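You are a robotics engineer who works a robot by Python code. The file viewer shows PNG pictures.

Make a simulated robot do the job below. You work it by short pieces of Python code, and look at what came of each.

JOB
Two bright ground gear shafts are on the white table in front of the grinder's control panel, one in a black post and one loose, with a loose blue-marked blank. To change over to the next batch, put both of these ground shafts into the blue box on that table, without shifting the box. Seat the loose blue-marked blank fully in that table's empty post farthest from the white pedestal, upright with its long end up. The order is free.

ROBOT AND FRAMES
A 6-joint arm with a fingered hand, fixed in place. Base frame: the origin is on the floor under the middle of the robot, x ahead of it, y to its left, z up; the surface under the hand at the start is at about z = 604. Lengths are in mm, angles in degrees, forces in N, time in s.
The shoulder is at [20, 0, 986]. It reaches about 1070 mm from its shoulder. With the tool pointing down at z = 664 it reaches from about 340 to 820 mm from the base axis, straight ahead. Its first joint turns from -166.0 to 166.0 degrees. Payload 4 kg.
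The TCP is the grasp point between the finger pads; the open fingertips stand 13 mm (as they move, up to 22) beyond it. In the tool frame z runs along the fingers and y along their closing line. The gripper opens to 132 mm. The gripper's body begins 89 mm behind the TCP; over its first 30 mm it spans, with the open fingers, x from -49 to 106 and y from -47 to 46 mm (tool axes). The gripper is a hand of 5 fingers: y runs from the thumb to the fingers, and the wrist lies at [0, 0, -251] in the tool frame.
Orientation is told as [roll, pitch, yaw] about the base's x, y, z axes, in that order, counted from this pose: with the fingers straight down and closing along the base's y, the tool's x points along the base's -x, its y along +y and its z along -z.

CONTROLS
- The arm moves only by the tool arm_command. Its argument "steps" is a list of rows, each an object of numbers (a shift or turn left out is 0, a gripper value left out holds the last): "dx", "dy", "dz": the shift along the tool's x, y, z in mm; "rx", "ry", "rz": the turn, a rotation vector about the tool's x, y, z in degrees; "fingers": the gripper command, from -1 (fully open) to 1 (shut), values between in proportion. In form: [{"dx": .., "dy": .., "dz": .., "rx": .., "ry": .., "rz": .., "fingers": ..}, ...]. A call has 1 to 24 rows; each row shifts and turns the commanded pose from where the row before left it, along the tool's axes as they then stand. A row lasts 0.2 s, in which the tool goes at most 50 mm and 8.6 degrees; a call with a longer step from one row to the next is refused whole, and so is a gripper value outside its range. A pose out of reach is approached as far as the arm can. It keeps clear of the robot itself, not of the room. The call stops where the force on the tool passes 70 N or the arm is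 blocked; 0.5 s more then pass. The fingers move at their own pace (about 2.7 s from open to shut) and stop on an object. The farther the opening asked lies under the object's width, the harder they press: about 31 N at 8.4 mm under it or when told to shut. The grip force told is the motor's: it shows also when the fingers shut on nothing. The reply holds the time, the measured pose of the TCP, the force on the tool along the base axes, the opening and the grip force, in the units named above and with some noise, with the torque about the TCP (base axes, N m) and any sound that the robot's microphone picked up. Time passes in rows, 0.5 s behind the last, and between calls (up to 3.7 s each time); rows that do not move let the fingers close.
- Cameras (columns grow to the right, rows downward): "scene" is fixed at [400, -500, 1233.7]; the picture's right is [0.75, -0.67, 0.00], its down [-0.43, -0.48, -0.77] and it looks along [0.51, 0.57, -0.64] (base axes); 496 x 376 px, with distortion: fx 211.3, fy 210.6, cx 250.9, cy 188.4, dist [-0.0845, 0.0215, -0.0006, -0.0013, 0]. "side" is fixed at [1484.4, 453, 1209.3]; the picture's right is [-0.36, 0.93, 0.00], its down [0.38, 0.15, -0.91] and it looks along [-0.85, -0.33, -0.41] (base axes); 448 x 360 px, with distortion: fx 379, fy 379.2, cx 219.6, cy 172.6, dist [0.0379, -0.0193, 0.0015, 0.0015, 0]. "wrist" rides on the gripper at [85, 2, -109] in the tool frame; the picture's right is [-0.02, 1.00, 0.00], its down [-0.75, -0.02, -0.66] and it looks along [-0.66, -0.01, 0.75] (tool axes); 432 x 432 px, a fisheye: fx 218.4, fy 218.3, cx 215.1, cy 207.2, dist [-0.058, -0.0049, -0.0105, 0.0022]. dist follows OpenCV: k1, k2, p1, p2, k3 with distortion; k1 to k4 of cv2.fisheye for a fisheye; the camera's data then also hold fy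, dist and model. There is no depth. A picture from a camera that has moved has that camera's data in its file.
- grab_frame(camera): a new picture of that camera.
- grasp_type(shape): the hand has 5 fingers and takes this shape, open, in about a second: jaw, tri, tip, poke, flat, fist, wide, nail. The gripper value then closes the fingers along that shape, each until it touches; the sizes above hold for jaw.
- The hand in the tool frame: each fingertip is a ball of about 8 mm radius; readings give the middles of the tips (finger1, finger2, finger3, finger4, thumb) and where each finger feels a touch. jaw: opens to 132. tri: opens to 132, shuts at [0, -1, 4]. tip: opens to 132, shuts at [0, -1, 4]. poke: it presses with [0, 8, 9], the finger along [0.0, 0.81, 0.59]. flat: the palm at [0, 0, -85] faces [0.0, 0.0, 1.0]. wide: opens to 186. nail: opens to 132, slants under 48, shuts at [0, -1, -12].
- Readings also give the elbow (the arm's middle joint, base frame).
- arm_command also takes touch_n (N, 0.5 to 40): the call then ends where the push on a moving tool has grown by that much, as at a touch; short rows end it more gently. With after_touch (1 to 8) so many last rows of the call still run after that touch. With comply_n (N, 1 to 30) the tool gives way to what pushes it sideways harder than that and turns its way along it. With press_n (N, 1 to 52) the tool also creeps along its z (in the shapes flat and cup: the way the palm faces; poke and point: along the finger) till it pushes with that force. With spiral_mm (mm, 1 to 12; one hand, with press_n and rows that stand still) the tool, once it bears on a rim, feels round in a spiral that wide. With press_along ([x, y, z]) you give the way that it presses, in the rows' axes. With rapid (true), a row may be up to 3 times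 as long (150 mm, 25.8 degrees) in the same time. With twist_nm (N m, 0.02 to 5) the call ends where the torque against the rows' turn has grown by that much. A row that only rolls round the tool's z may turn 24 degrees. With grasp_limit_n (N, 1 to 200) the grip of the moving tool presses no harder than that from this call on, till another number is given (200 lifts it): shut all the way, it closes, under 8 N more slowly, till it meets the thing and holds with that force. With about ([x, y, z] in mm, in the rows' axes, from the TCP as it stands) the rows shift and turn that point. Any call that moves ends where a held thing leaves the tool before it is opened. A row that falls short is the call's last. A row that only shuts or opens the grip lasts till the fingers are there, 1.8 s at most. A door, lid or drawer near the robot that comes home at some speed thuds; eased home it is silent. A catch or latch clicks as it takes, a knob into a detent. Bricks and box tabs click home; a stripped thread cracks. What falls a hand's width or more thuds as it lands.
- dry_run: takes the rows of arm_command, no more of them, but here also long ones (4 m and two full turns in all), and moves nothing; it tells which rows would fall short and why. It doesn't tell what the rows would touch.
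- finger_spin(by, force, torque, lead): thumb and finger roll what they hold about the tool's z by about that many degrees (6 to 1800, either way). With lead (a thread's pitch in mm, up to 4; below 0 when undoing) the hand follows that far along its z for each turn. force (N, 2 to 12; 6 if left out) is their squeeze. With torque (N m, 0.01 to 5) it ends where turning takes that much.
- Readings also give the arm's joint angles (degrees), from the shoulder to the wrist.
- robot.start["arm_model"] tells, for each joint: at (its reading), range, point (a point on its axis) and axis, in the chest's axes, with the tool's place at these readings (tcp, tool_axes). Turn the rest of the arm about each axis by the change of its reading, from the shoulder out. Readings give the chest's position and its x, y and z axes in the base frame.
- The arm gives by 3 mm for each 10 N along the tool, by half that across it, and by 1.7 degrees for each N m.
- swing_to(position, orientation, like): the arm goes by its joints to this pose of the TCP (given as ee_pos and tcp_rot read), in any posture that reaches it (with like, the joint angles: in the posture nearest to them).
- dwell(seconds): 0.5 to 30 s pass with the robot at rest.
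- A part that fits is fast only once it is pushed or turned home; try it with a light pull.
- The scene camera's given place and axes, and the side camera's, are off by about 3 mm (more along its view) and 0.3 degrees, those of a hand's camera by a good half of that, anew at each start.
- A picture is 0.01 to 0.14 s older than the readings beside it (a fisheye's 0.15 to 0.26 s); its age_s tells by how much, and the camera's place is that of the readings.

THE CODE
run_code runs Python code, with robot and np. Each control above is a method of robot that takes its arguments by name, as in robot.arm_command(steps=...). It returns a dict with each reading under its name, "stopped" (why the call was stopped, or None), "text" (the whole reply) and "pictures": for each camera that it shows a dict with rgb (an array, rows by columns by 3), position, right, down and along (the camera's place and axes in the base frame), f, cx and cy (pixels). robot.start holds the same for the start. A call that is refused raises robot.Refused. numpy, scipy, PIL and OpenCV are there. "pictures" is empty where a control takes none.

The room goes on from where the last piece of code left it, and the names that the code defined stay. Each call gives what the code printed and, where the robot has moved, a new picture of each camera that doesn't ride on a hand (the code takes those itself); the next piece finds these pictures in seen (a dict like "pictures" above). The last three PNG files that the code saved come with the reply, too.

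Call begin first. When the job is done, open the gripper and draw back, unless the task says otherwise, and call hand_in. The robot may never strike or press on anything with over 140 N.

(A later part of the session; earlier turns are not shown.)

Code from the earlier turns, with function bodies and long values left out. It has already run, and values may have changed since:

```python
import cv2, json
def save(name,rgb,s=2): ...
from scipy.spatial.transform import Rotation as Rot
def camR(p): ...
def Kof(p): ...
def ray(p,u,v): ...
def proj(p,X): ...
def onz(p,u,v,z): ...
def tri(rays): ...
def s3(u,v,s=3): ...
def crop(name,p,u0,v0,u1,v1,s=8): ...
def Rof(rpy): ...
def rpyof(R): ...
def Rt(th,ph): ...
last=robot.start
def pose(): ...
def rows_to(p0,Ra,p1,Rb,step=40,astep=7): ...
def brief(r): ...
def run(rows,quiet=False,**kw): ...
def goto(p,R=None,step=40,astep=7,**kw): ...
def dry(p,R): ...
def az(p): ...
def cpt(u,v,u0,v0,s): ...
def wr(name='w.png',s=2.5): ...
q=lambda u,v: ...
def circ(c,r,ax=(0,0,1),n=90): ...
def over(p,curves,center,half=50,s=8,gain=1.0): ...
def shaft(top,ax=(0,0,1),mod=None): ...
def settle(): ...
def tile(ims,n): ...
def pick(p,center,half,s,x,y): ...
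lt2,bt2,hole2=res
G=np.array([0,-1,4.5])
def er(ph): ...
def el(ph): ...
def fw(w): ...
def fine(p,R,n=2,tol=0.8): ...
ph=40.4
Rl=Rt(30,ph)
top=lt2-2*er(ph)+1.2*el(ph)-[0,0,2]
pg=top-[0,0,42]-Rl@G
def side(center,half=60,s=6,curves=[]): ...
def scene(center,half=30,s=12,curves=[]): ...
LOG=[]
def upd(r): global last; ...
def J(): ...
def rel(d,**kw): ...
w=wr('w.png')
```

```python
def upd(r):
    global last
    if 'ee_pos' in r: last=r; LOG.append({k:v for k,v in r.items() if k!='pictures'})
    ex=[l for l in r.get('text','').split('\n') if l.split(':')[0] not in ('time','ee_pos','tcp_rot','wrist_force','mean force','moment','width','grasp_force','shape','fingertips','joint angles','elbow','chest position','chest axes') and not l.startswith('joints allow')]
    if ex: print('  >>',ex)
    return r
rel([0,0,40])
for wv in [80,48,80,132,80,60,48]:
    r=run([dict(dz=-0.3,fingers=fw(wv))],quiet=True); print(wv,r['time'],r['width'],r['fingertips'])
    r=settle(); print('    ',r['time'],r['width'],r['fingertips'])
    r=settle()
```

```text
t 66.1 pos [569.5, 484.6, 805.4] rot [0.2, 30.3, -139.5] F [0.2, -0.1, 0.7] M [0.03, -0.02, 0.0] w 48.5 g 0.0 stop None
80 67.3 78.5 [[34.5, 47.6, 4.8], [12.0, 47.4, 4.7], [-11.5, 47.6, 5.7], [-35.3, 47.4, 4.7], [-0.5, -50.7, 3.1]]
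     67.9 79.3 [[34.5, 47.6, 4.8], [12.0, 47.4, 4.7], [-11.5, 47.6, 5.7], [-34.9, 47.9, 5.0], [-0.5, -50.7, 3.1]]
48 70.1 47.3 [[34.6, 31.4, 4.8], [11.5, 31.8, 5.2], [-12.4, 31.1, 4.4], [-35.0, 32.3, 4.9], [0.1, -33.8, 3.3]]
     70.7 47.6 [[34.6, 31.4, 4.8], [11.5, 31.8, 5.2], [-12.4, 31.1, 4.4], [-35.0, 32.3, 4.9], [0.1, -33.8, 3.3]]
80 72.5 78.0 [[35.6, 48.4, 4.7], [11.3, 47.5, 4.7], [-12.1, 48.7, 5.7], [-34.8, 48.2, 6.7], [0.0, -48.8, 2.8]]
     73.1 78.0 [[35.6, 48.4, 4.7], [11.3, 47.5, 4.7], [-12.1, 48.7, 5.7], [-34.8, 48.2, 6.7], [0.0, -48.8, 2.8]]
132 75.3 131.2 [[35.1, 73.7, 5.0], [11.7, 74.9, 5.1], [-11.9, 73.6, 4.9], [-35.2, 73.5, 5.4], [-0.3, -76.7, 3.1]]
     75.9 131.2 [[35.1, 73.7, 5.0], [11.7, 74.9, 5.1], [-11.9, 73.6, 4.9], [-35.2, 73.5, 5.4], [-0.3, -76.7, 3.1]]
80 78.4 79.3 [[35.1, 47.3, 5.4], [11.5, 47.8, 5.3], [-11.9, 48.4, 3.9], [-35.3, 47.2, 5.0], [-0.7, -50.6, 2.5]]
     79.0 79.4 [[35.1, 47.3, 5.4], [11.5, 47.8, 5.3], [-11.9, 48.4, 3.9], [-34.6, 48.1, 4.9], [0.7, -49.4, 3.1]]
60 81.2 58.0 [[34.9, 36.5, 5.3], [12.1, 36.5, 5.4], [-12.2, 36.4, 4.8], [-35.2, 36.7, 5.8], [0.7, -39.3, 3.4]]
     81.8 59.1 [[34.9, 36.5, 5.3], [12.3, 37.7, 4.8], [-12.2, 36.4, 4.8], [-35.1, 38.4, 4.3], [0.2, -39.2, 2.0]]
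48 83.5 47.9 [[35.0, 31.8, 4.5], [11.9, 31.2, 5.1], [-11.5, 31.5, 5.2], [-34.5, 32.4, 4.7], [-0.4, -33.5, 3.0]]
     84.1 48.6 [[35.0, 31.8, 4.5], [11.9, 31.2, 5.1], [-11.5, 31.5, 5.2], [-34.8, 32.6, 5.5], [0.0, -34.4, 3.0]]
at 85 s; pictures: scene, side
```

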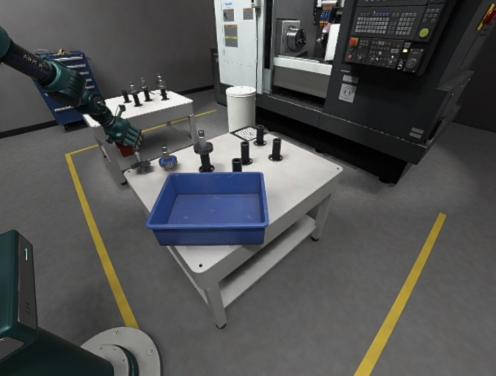

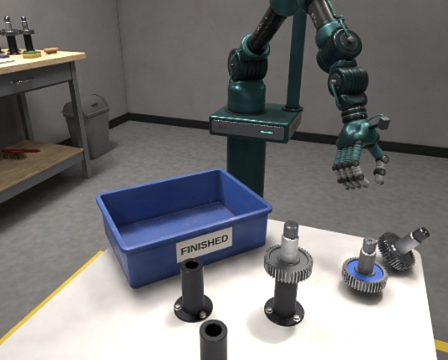

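```python
run([dict(fingers=fw(110))],quiet=True)
U=[]
for p,R in [((600,600,830),Rt(25,46)),((560,680,830),Rt(30,51)),((660,620,830),Rt(35,44))]:
    settle(); goto(p,R,quiet=True); settle(); w=wr(None); U.append(w); print(w['ee'][0],J())
cc=np.array([590,600,670.])
U.append(robot.grab_frame(camera='side')['pictures']['side'])
save('a.png',tile([over(w,[],cc,70,5) for w in U[:3]]+[over(U[3],[],cc,35,10)],2),1)
```

```text
[599.2 599.5 827.4] [-45.9, 56.2, 0.0, 64.6, -0.2, 34.4, 90.0]
[561.6 678.8 832.4] [-51.5, 58.8, 0.0, 59.9, 0.2, 31.3, 90.4]
[658.7 620.1 829.9] [-44.0, 60.4, 0.0, 58.9, -0.4, 25.8, 90.0]
at 95 s; pictures: scene, side, a.png
```

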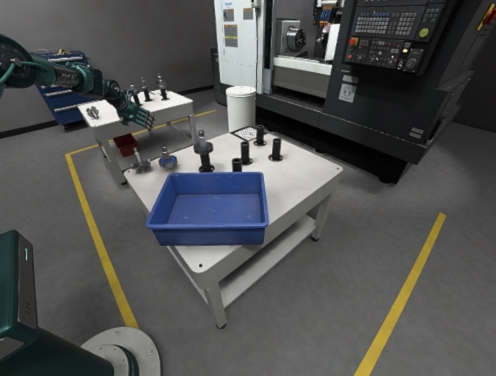

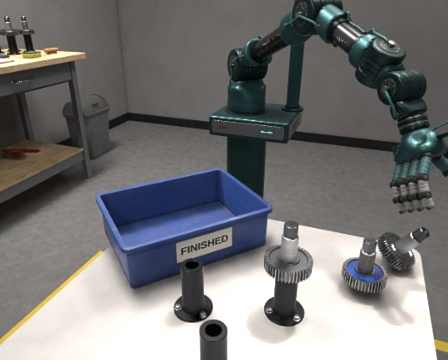

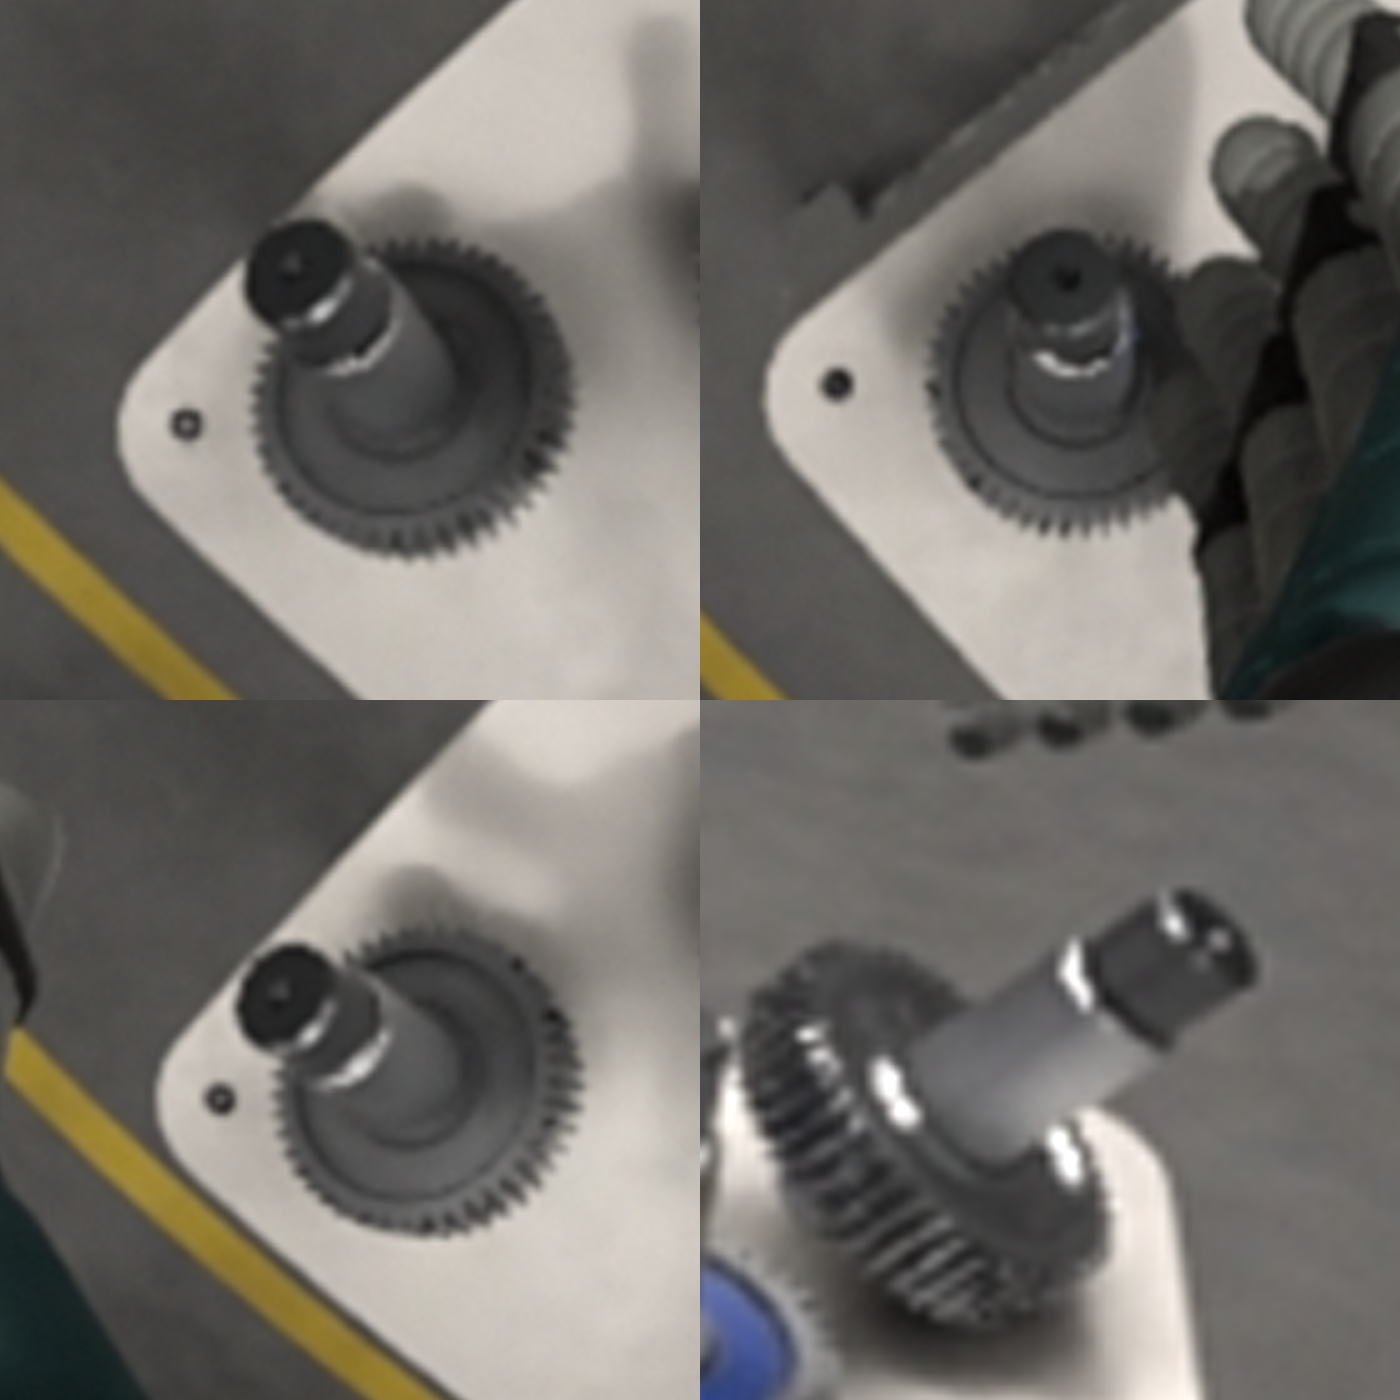

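```python
tp=tri([ray(w,*pick(w,cc,70,5,*xy)) for w,xy in zip(U,[(293,268),(1068,277),(283,993)])]+[ray(U[3],*pick(U[3],cc,35,10,1215,937))]);print(tp)
gc=tri([ray(w,*pick(w,cc,70,5,*xy)) for w,xy in zip(U,[(403,388),(1077,383),(412,1078)])]+[ray(U[3],*pick(U[3],cc,35,10,962,1112))]);print(gc)
print(tri([ray(w,*pick(w,cc,70,5,*xy)) for w,xy in zip(U,[(187,424),(837,384),(221,1099)])]))
ax=tp[0]-gc[0];print(np.linalg.norm(ax));ax/=np.linalg.norm(ax);print(np.round(ax,3).tolist(),np.degrees(np.arccos(ax[2])),az(ax))
MOD=[(0,13),(26,15.5),(80,15.5),(80,47),(104,47),(128,13)]
cu=shaft(tp[0],ax)
print([c[:,2].min().round(1) for c in cu])
save('a.png',tile([over(w,cu,cc,70,5) for w in U[:3]]+[over(U[3],cu,cc,35,10)],2),1)
```

```text
(array([600.4, 626.3, 716. ]), [1.2, 1.4, 0.1, 2.0])
(array([591.1, 581.9, 649.8]), [0.3, 0.4, 0.8, 0.7])
(array([527.3, 619.4, 604.8]), [0.4, 1.4, 1.1])
80.2605071258473
[0.116, 0.553, 0.825] 34.428302801557756 78.16477128217863
[np.float64(708.7), np.float64(685.8), np.float64(641.3), np.float64(623.5), np.float64(603.7), np.float64(603.1)]
at 95 s; pictures: a.png
```

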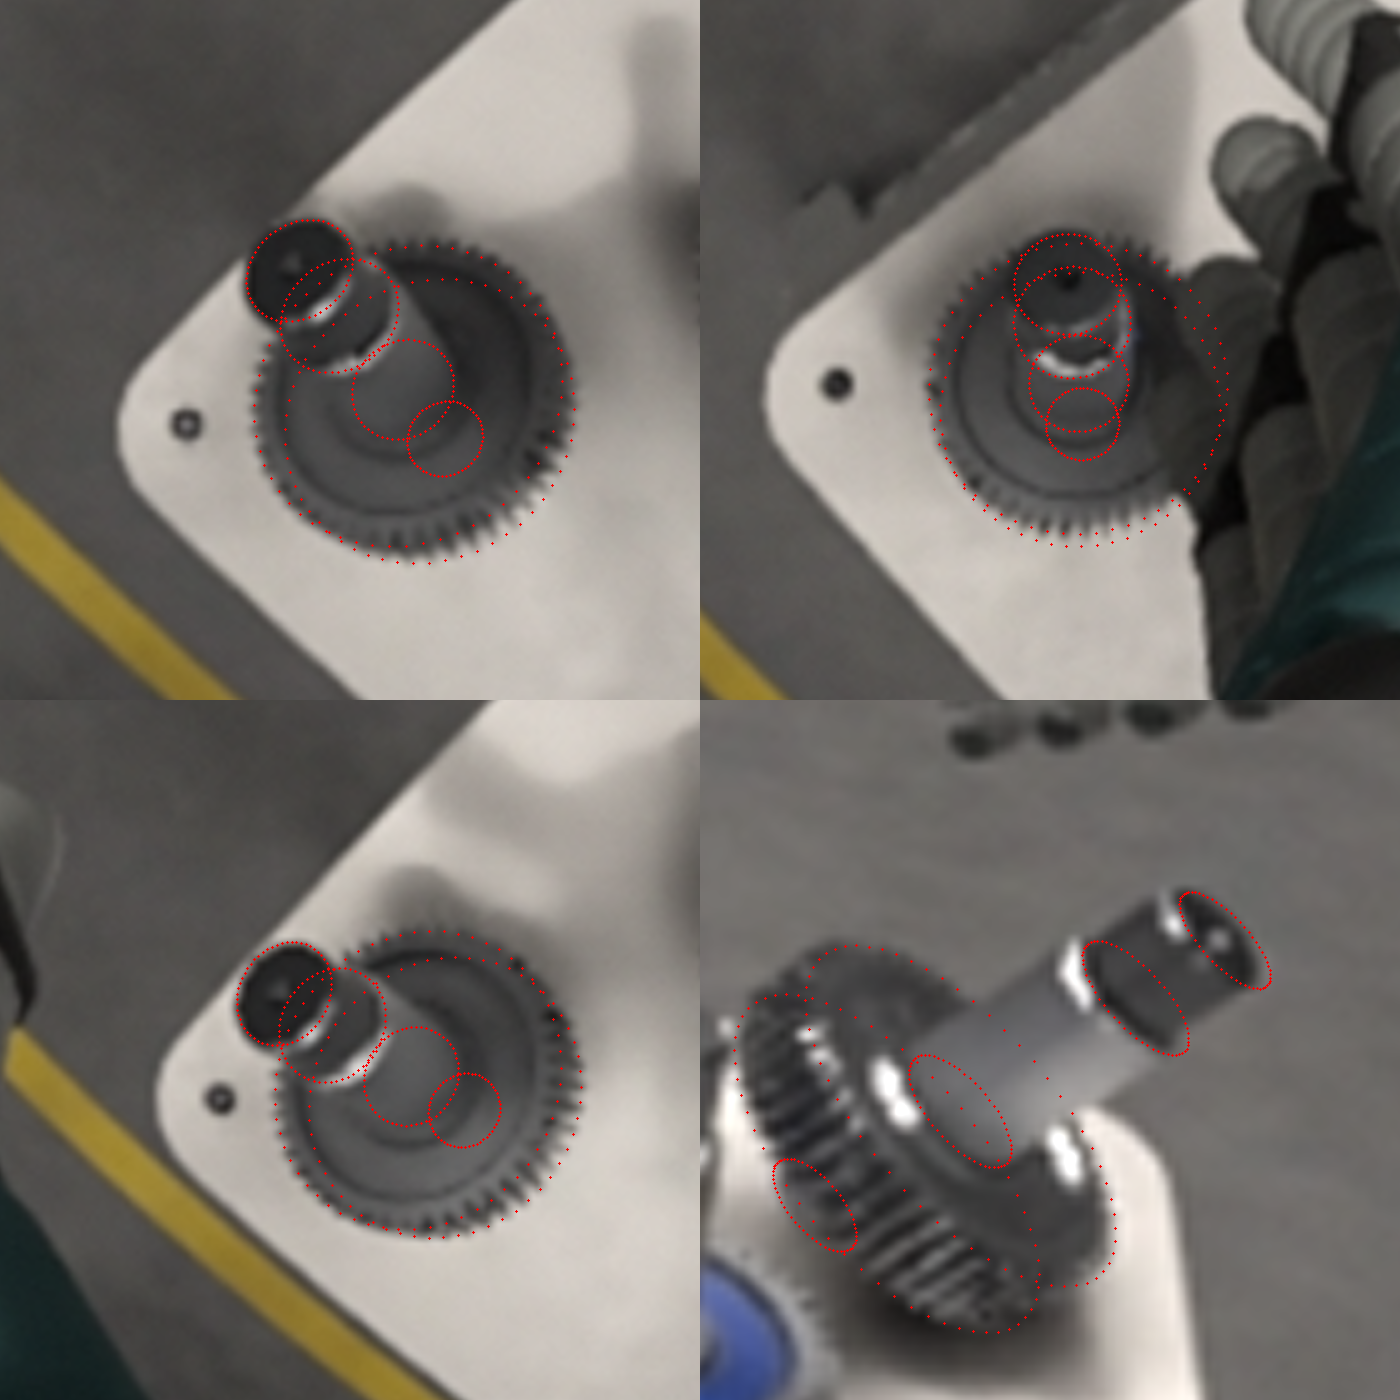

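```python
LT=tp[0].copy(); LAX=ax.copy()
settle(); goto([720,520,930],Rt(30,36))
upd(robot.grasp_type(shape='tri'))
A=[]
for p,R in [((800,400,900),Rt(33,27)),((860,300,900),Rt(33,19.7)),((848,354,890),Rt(33,23.2))]:
    settle(); goto(p,R,quiet=True); settle(); w=wr(None); A.append(w); print(w['ee'][0],J())
at=np.array([852,356,822.])
save('a.png',tile([over(w,shaft(at),at-[0,0,30],60,6) for w in A],2),1)
```

```text
t 97.0 pos [719.5, 520.8, 929.2] rot [-0.2, 30.2, -144.3] F [-0.2, 0.2, -0.5] M [-0.01, -0.01, -0.01] w 110.2 g 0.0 stop None
[801.3 401.4 900.3] [-27.3, 55.2, 0.0, 57.5, 0.2, 34.5, 89.7]
[859.9 299.5 899.6] [-19.4, 57.6, 0.0, 52.6, -0.8, 36.7, 90.2]
[848.6 354.6 889.6] [-23.3, 60.0, 0.0, 48.9, 0.4, 38.3, 89.7]
at 107 s; pictures: scene, side, a.png
```

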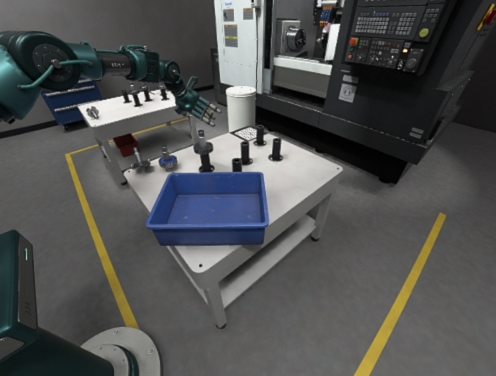

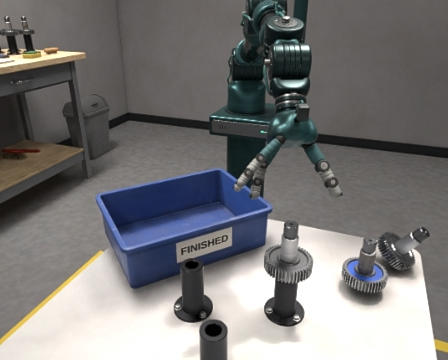

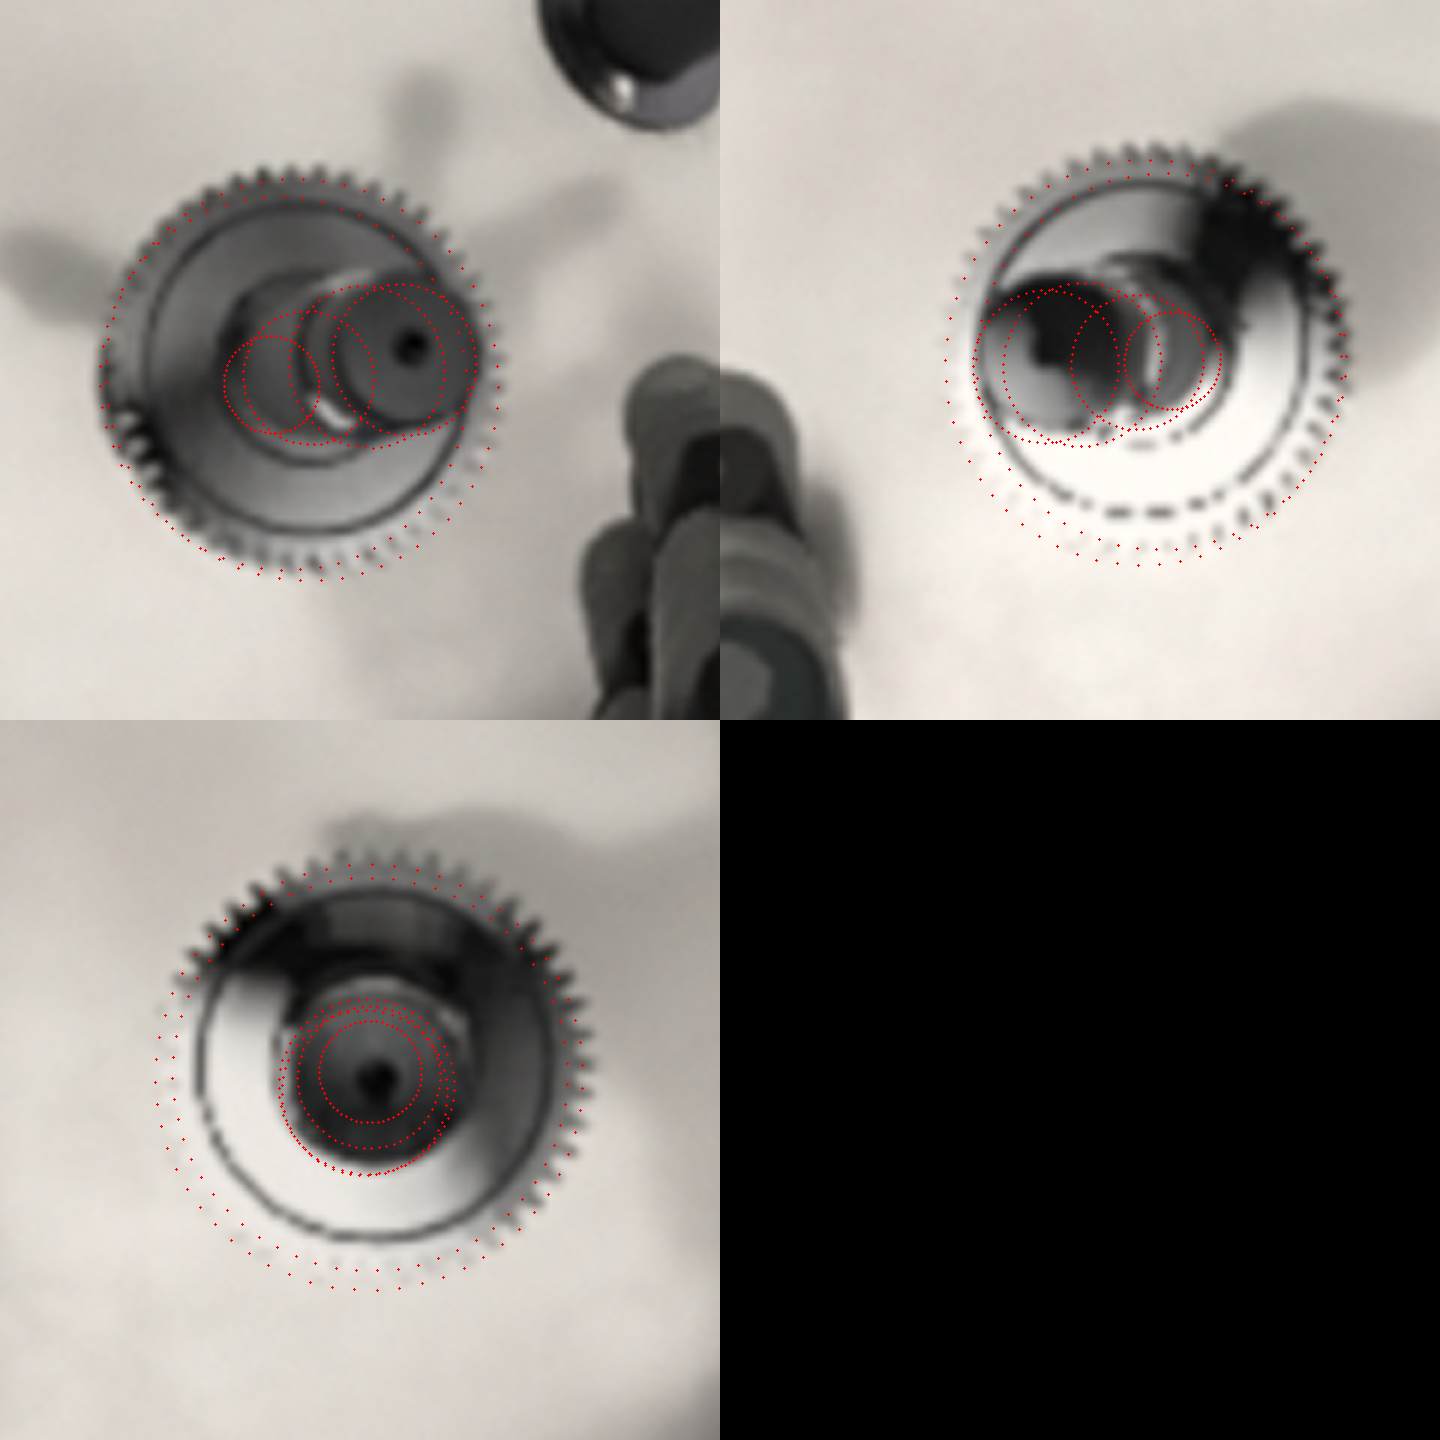

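```python
c0=at-[0,0,30]
AT=tri([ray(w,*pick(w,c0,60,6,*xy)) for w,xy in zip(A,[(411,347),(1048,349),(377,1079)])]);print(AT)
AG=tri([ray(w,*pick(w,c0,60,6,*xy)) for w,xy in zip(A,[(308,369),(1143,348),(374,1064)])]);print(AG)
AT=AT[0]
ph=23.2; Ra=Rt(30,ph)
top=AT-2*er(ph)+1.0*el(ph)-[0,0,1.5]
pg=top-[0,0,45]-Ra@G
run([dict(fingers=fw(80))],quiet=True)
fine(pg+[0,0,85],Ra)
goto(pg,Ra,step=10,touch_n=4)
fine(pg,Ra,tol=1.2)
w=wr('w.png'); print(J())
save('a.png',np.hstack([side(pg),scene(pg)]),1)
```

```text
(array([854.7, 355.8, 821.9]), [0.4, 0.6, 0.8])
(array([854.9, 356.2, 736.2]), [0.5, 0.5, 0.3])
t 111.6 pos [850.4, 354.7, 864.1] rot [0.0, 29.9, -156.6] F [-0.1, -0.2, 0.2] M [0.04, 0.01, 0.03] w 78.8 g 0.0 stop None
t 115.4 pos [851.2, 354.8, 779.7] rot [0.0, 29.9, -156.6] F [-0.1, 0.1, -1.0] M [-0.02, -0.02, 0.0] w 78.8 g 0.2 stop None
t 116.6 pos [851.2, 354.8, 779.9] rot [0.0, 29.9, -156.6] F [0.1, 0.7, 0.5] M [0.0, -0.01, 0.04] w 78.8 g 0.1 stop None
[-23.0, 68.5, 0.0, 46.8, -0.3, 34.7, 89.8]
at 117 s; pictures: scene, side, w.png, a.png
```

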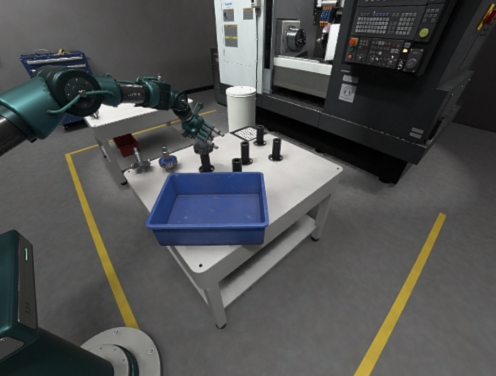

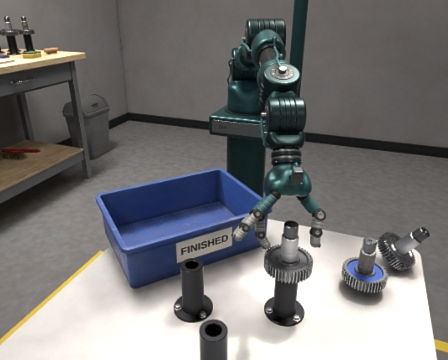

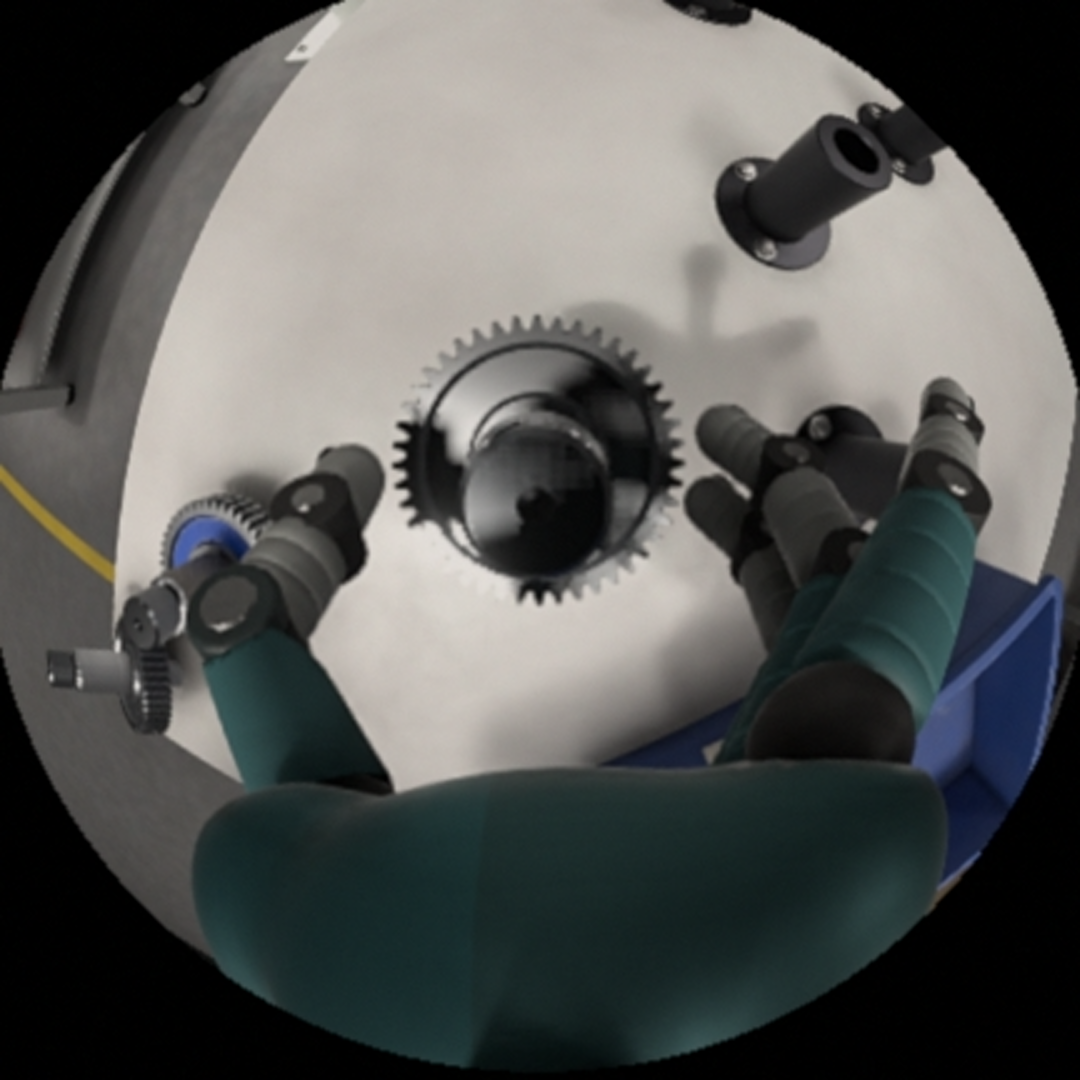

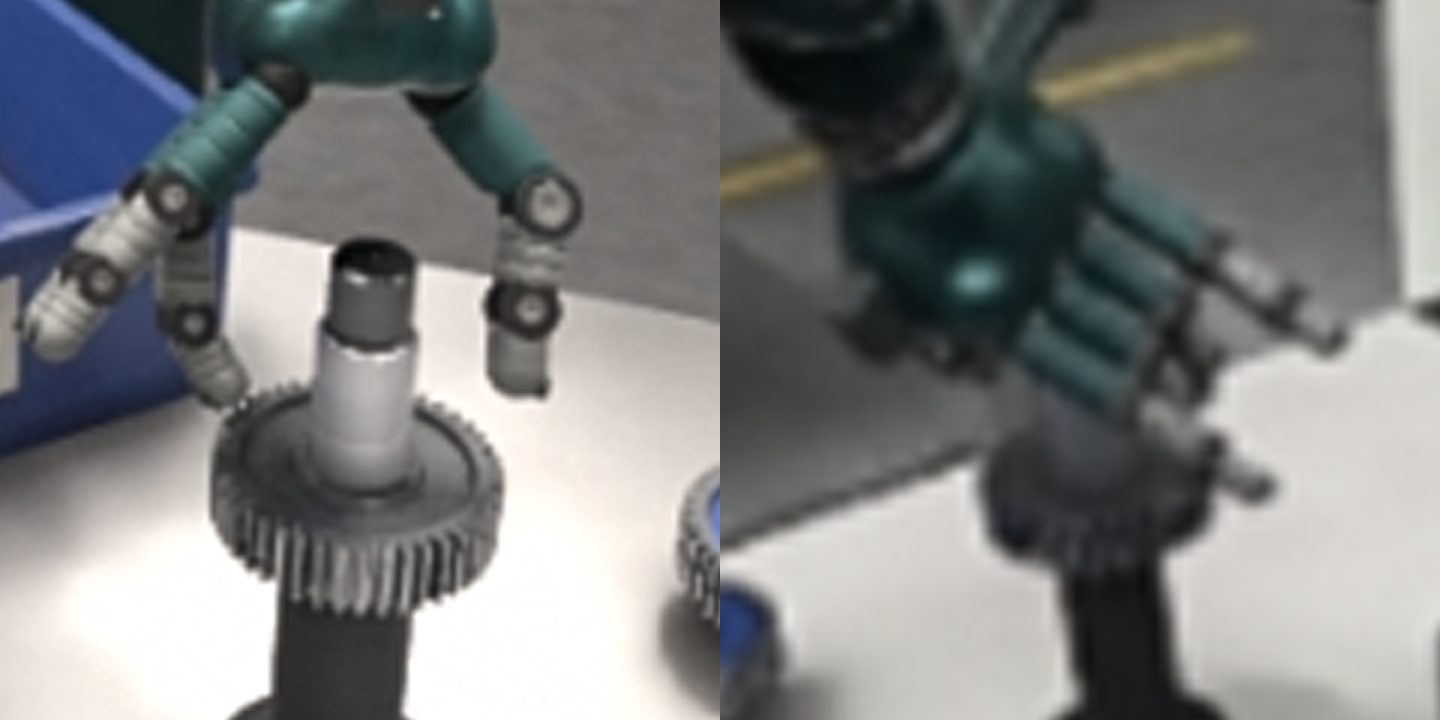

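```python
r=run([dict(fingers=fw(48))]); print(r['fingertips'])
w1=wr(None)
r=run([dict(fingers=1)]); settle(); print(last['text'])
w=wr(None); WA=w
save('w.png',np.hstack([over(w1,[],pg,90,4),over(w,shaft(AT),pg,90,4)]),1)
save('a.png',np.hstack([side(pg),scene(pg)]),1)
```

```text
t 119.0 pos [851.2, 354.8, 779.9] rot [0.0, 29.9, -156.6] F [-0.8, 0.1, 0.0] M [0.01, 0.0, -0.01] w 46.7 g 0.1 stop None
[[35.1, 103.0, -11.8], [11.7, 30.6, 4.9], [-11.7, 30.9, 6.0], [-34.6, 98.6, -9.6], [-0.3, -33.2, 2.9]]
  >> ['touch: [-, [9.1, 13.0, 4.8], [-9.7, 14.9, 5.7], -, [0.1, -17.0, 3.2]]']
t 121.1 pos [851.4, 354.7, 779.7] rot [0.0, 29.9, -156.6] F [1.1, -0.7, -0.8] M [-0.08, 0.04, -0.03] w 26.3 g 21.9 stop None
  >> ['touch: [-, [8.7, 13.4, 3.8], [-9.6, 14.6, 6.5], -, [-0.1, -17.4, 1.7]]']
time: 121.7
ee_pos: [851.4, 354.8, 779.5]
tcp_rot: [0.1, 29.8, -156.5]
wrist_force: [1.0, -0.3, -0.8]
mean force: [1.27, 0.31, 0.11]
moment: [-0.07, 0.01, 0.01]
width: 25.8
grasp_force: 26.1
shape: tri
fingertips: [[35.2, 89.0, -0.5], [11.8, 17.8, 5.6], [-12.3, 18.9, 5.6], [-35.2, 89.8, -1.5], [-0.1, -23.4, 3.1]]
touch: [-, [8.7, 13.4, 3.8], [-9.6, 14.6, 6.5], -, [-0.1, -17.4, 1.7]]
joint angles: [-23.0, 68.6, 0.0, 46.6, -0.2, 34.8, 89.7]
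elbow: [422.9, 171.4, 1113.2]
chest position: [1.0, -0.2, 985.0]
chest axes: [[1.0, 0.0, 0.0], [0.0, 1.0, 0.0], [0.0, 0.0, 1.0]]
  >> ['touch: [-, [8.7, 13.3, 4.2], [-9.3, 15.4, 5.3], -, [-0.4, -17.2, 2.2]]']
at 122 s; pictures: scene, side, w.png, a.png
```

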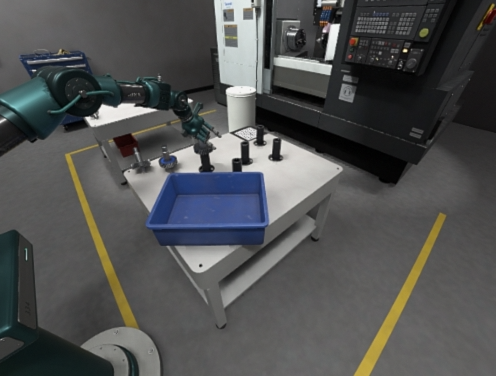

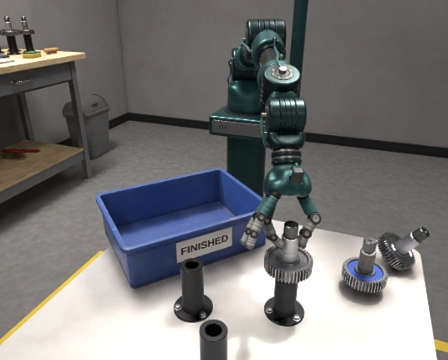

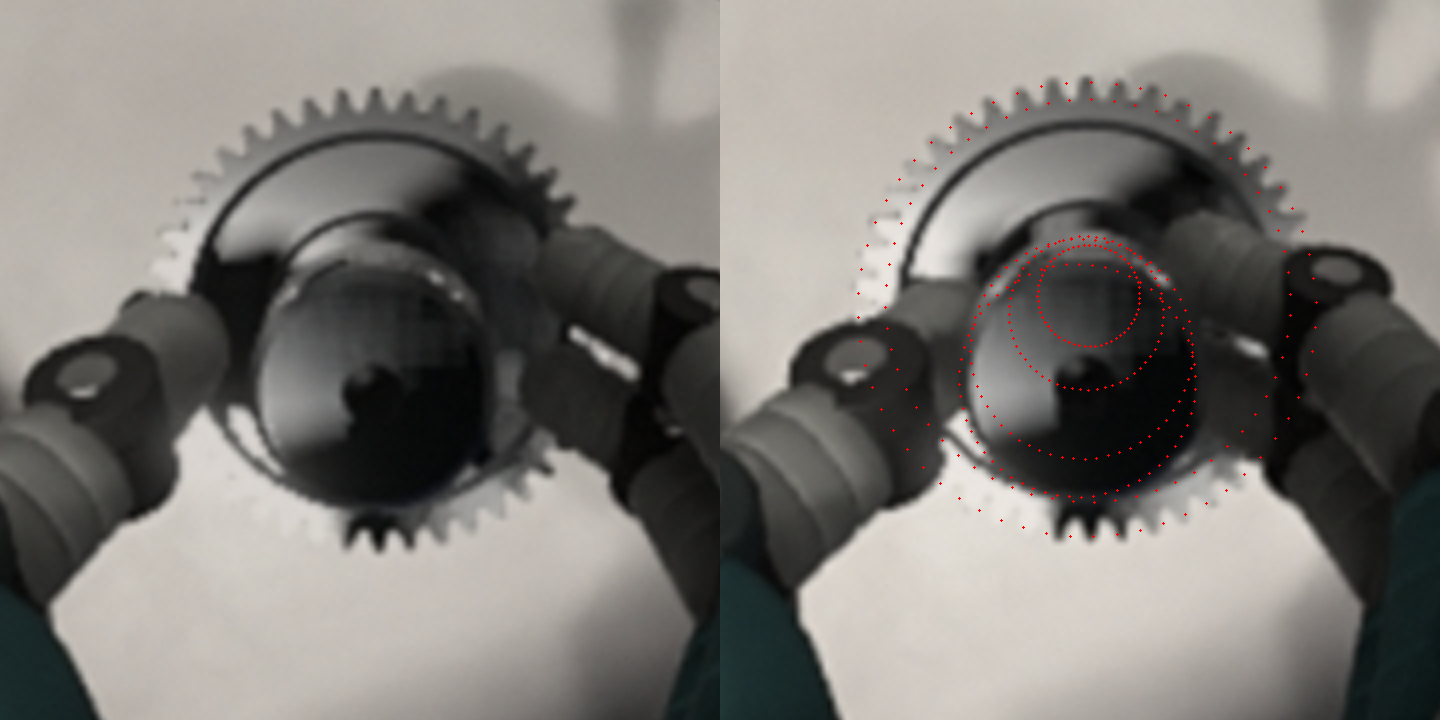

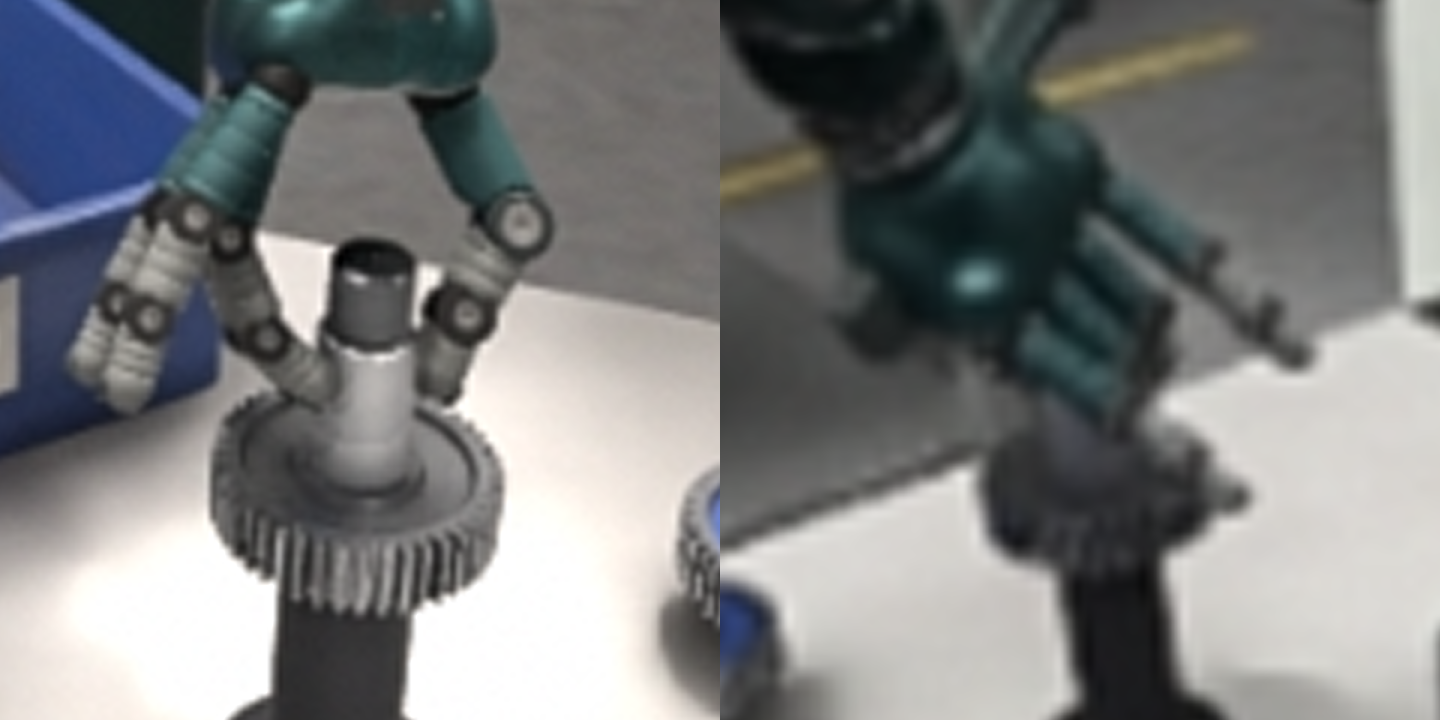

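```python
def upd(r):
    global last
    if 'ee_pos' in r: last=r; LOG.append({k:v for k,v in r.items() if k!='pictures'})
    ex=[l for l in r.get('text','').split('\n') if l.split(':')[0] not in ('time','ee_pos','tcp_rot','wrist_force','mean force','moment','width','grasp_force','shape','fingertips','joint angles','elbow','chest position','chest axes','touch') and not l.startswith('joints allow')]
    if ex: print('  >>',ex)
    return r
def st():
    r=settle(); print('t',r['time'],'pos',r['ee_pos'],r['tcp_rot'],'F',r.get('mean force'),'M',r['moment'],'w',r['width'],'g',r['grasp_force'],'touch',r.get('touch'))
st()
for i in range(3):
    rel([0,0,6],step=2,quiet=True); st()
w=wr(None)
def fixed(w,center=(216,190),half=90,s=4,gain=1):
    u0,v0=center[0]-half,center[1]-half
    im=cv2.resize(np.ascontiguousarray(w['rgb'][v0:v0+2*half,u0:u0+2*half]),None,fx=s,fy=s,interpolation=cv2.INTER_CUBIC)
    return (255*(im/255.)**(1/gain)).astype(np.uint8)
save('w.png',np.hstack([fixed(WA),fixed(w)]),1)
save('a.png',np.hstack([side(pg),scene(pg)]),1)
```

```text
t 122.9 pos [851.5, 354.9, 779.5] [0.1, 29.8, -156.5] F [1.16, 0.33, 0.04] M [-0.05, 0.04, 0.04] w 25.7 g 30.7 touch [None, [8.7, 12.6, 4.3], [-9.6, 15.4, 5.9], None, [0.0, -16.9, 2.6]]
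t 124.5 pos [852.0, 354.3, 781.1] [0.0, 29.7, -156.4] F [-0.68, -0.23, -11.29] M [-0.07, 0.05, -0.02] w 25.7 g 31.2 touch [None, [8.7, 13.1, 4.6], [-9.7, 15.3, 6.2], None, [0.2, -16.6, 2.1]]
t 126.3 pos [851.2, 354.7, 790.7] [-0.1, 29.8, -156.7] F [-0.03, -0.13, -15.97] M [-0.05, 0.07, 0.01] w 25.6 g 31.2 touch [None, [9.2, 13.4, 4.6], [-9.8, 16.0, 5.6], None, [-0.3, -17.1, 1.3]]
t 127.9 pos [851.9, 355.1, 796.4] [-0.1, 29.8, -156.7] F [-0.03, -0.4, -16.1] M [-0.02, 0.02, -0.02] w 25.6 g 30.9 touch [None, [8.7, 12.1, 4.0], [-9.4, 15.5, 5.7], None, [-0.3, -17.1, 2.1]]
at 128 s; pictures: scene, side, w.png, a.png
```

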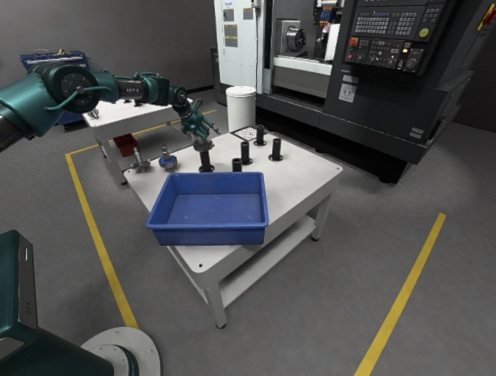

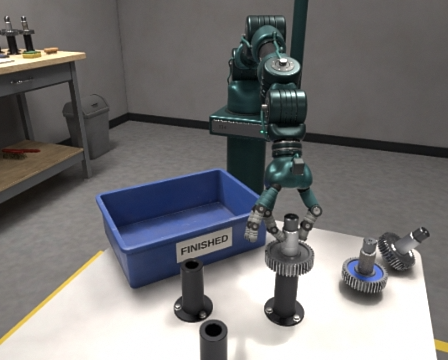

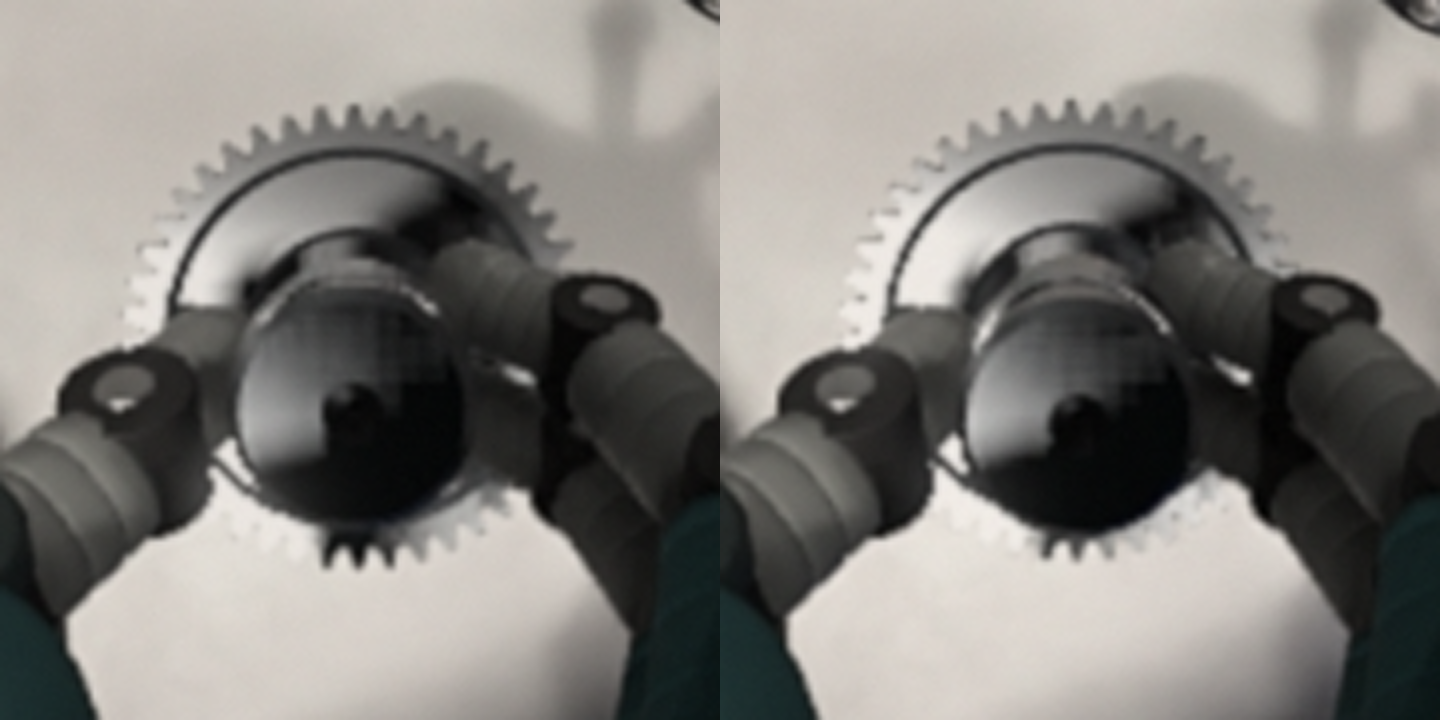

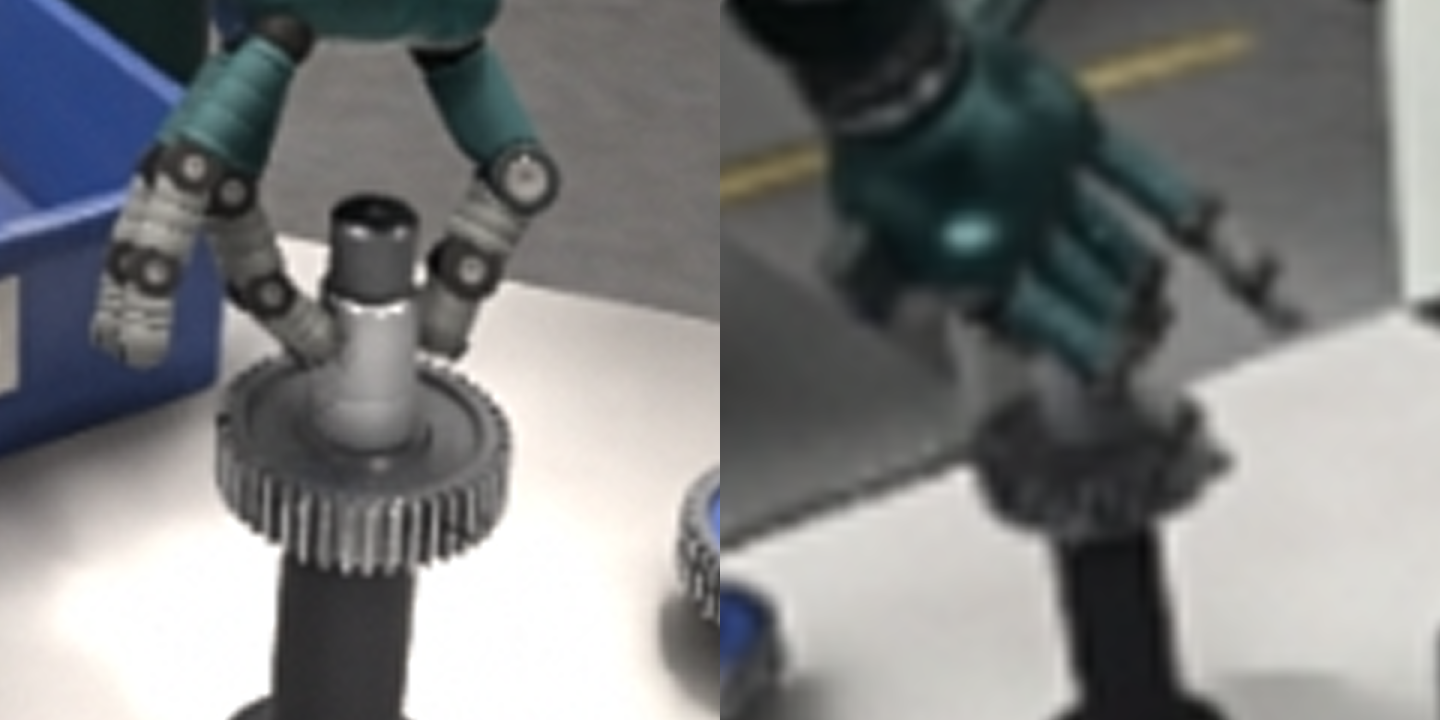

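```python
rel([0,0,16],step=3,quiet=True); st(); w1=wr(None)
upd(robot.dwell(seconds=3)); st(); w2=wr(None)
save('w.png',np.hstack([fixed(w1),fixed(w2)]),1)
save('a.png',np.hstack([side(pg),scene(pg)]),1)
```

```text
t 130.7 pos [849.5, 354.5, 812.9] [-0.1, 29.8, -156.7] F [-0.1, 0.05, -16.54] M [-0.02, 0.02, 0.03] w 25.6 g 30.8 touch [None, [8.9, 12.9, 4.4], [-10.0, 14.7, 5.7], None, [-0.1, -17.0, 1.7]]
t 134.9 pos [849.5, 354.6, 812.9] [-0.1, 29.8, -156.7] F [0.15, -0.07, -16.28] M [0.0, 0.01, 0.01] w 25.6 g 30.9 touch [None, [8.9, 13.2, 4.1], [-9.5, 15.3, 5.1], None, [0.1, -16.9, 2.7]]
at 136 s; pictures: scene, side, w.png, a.png
```

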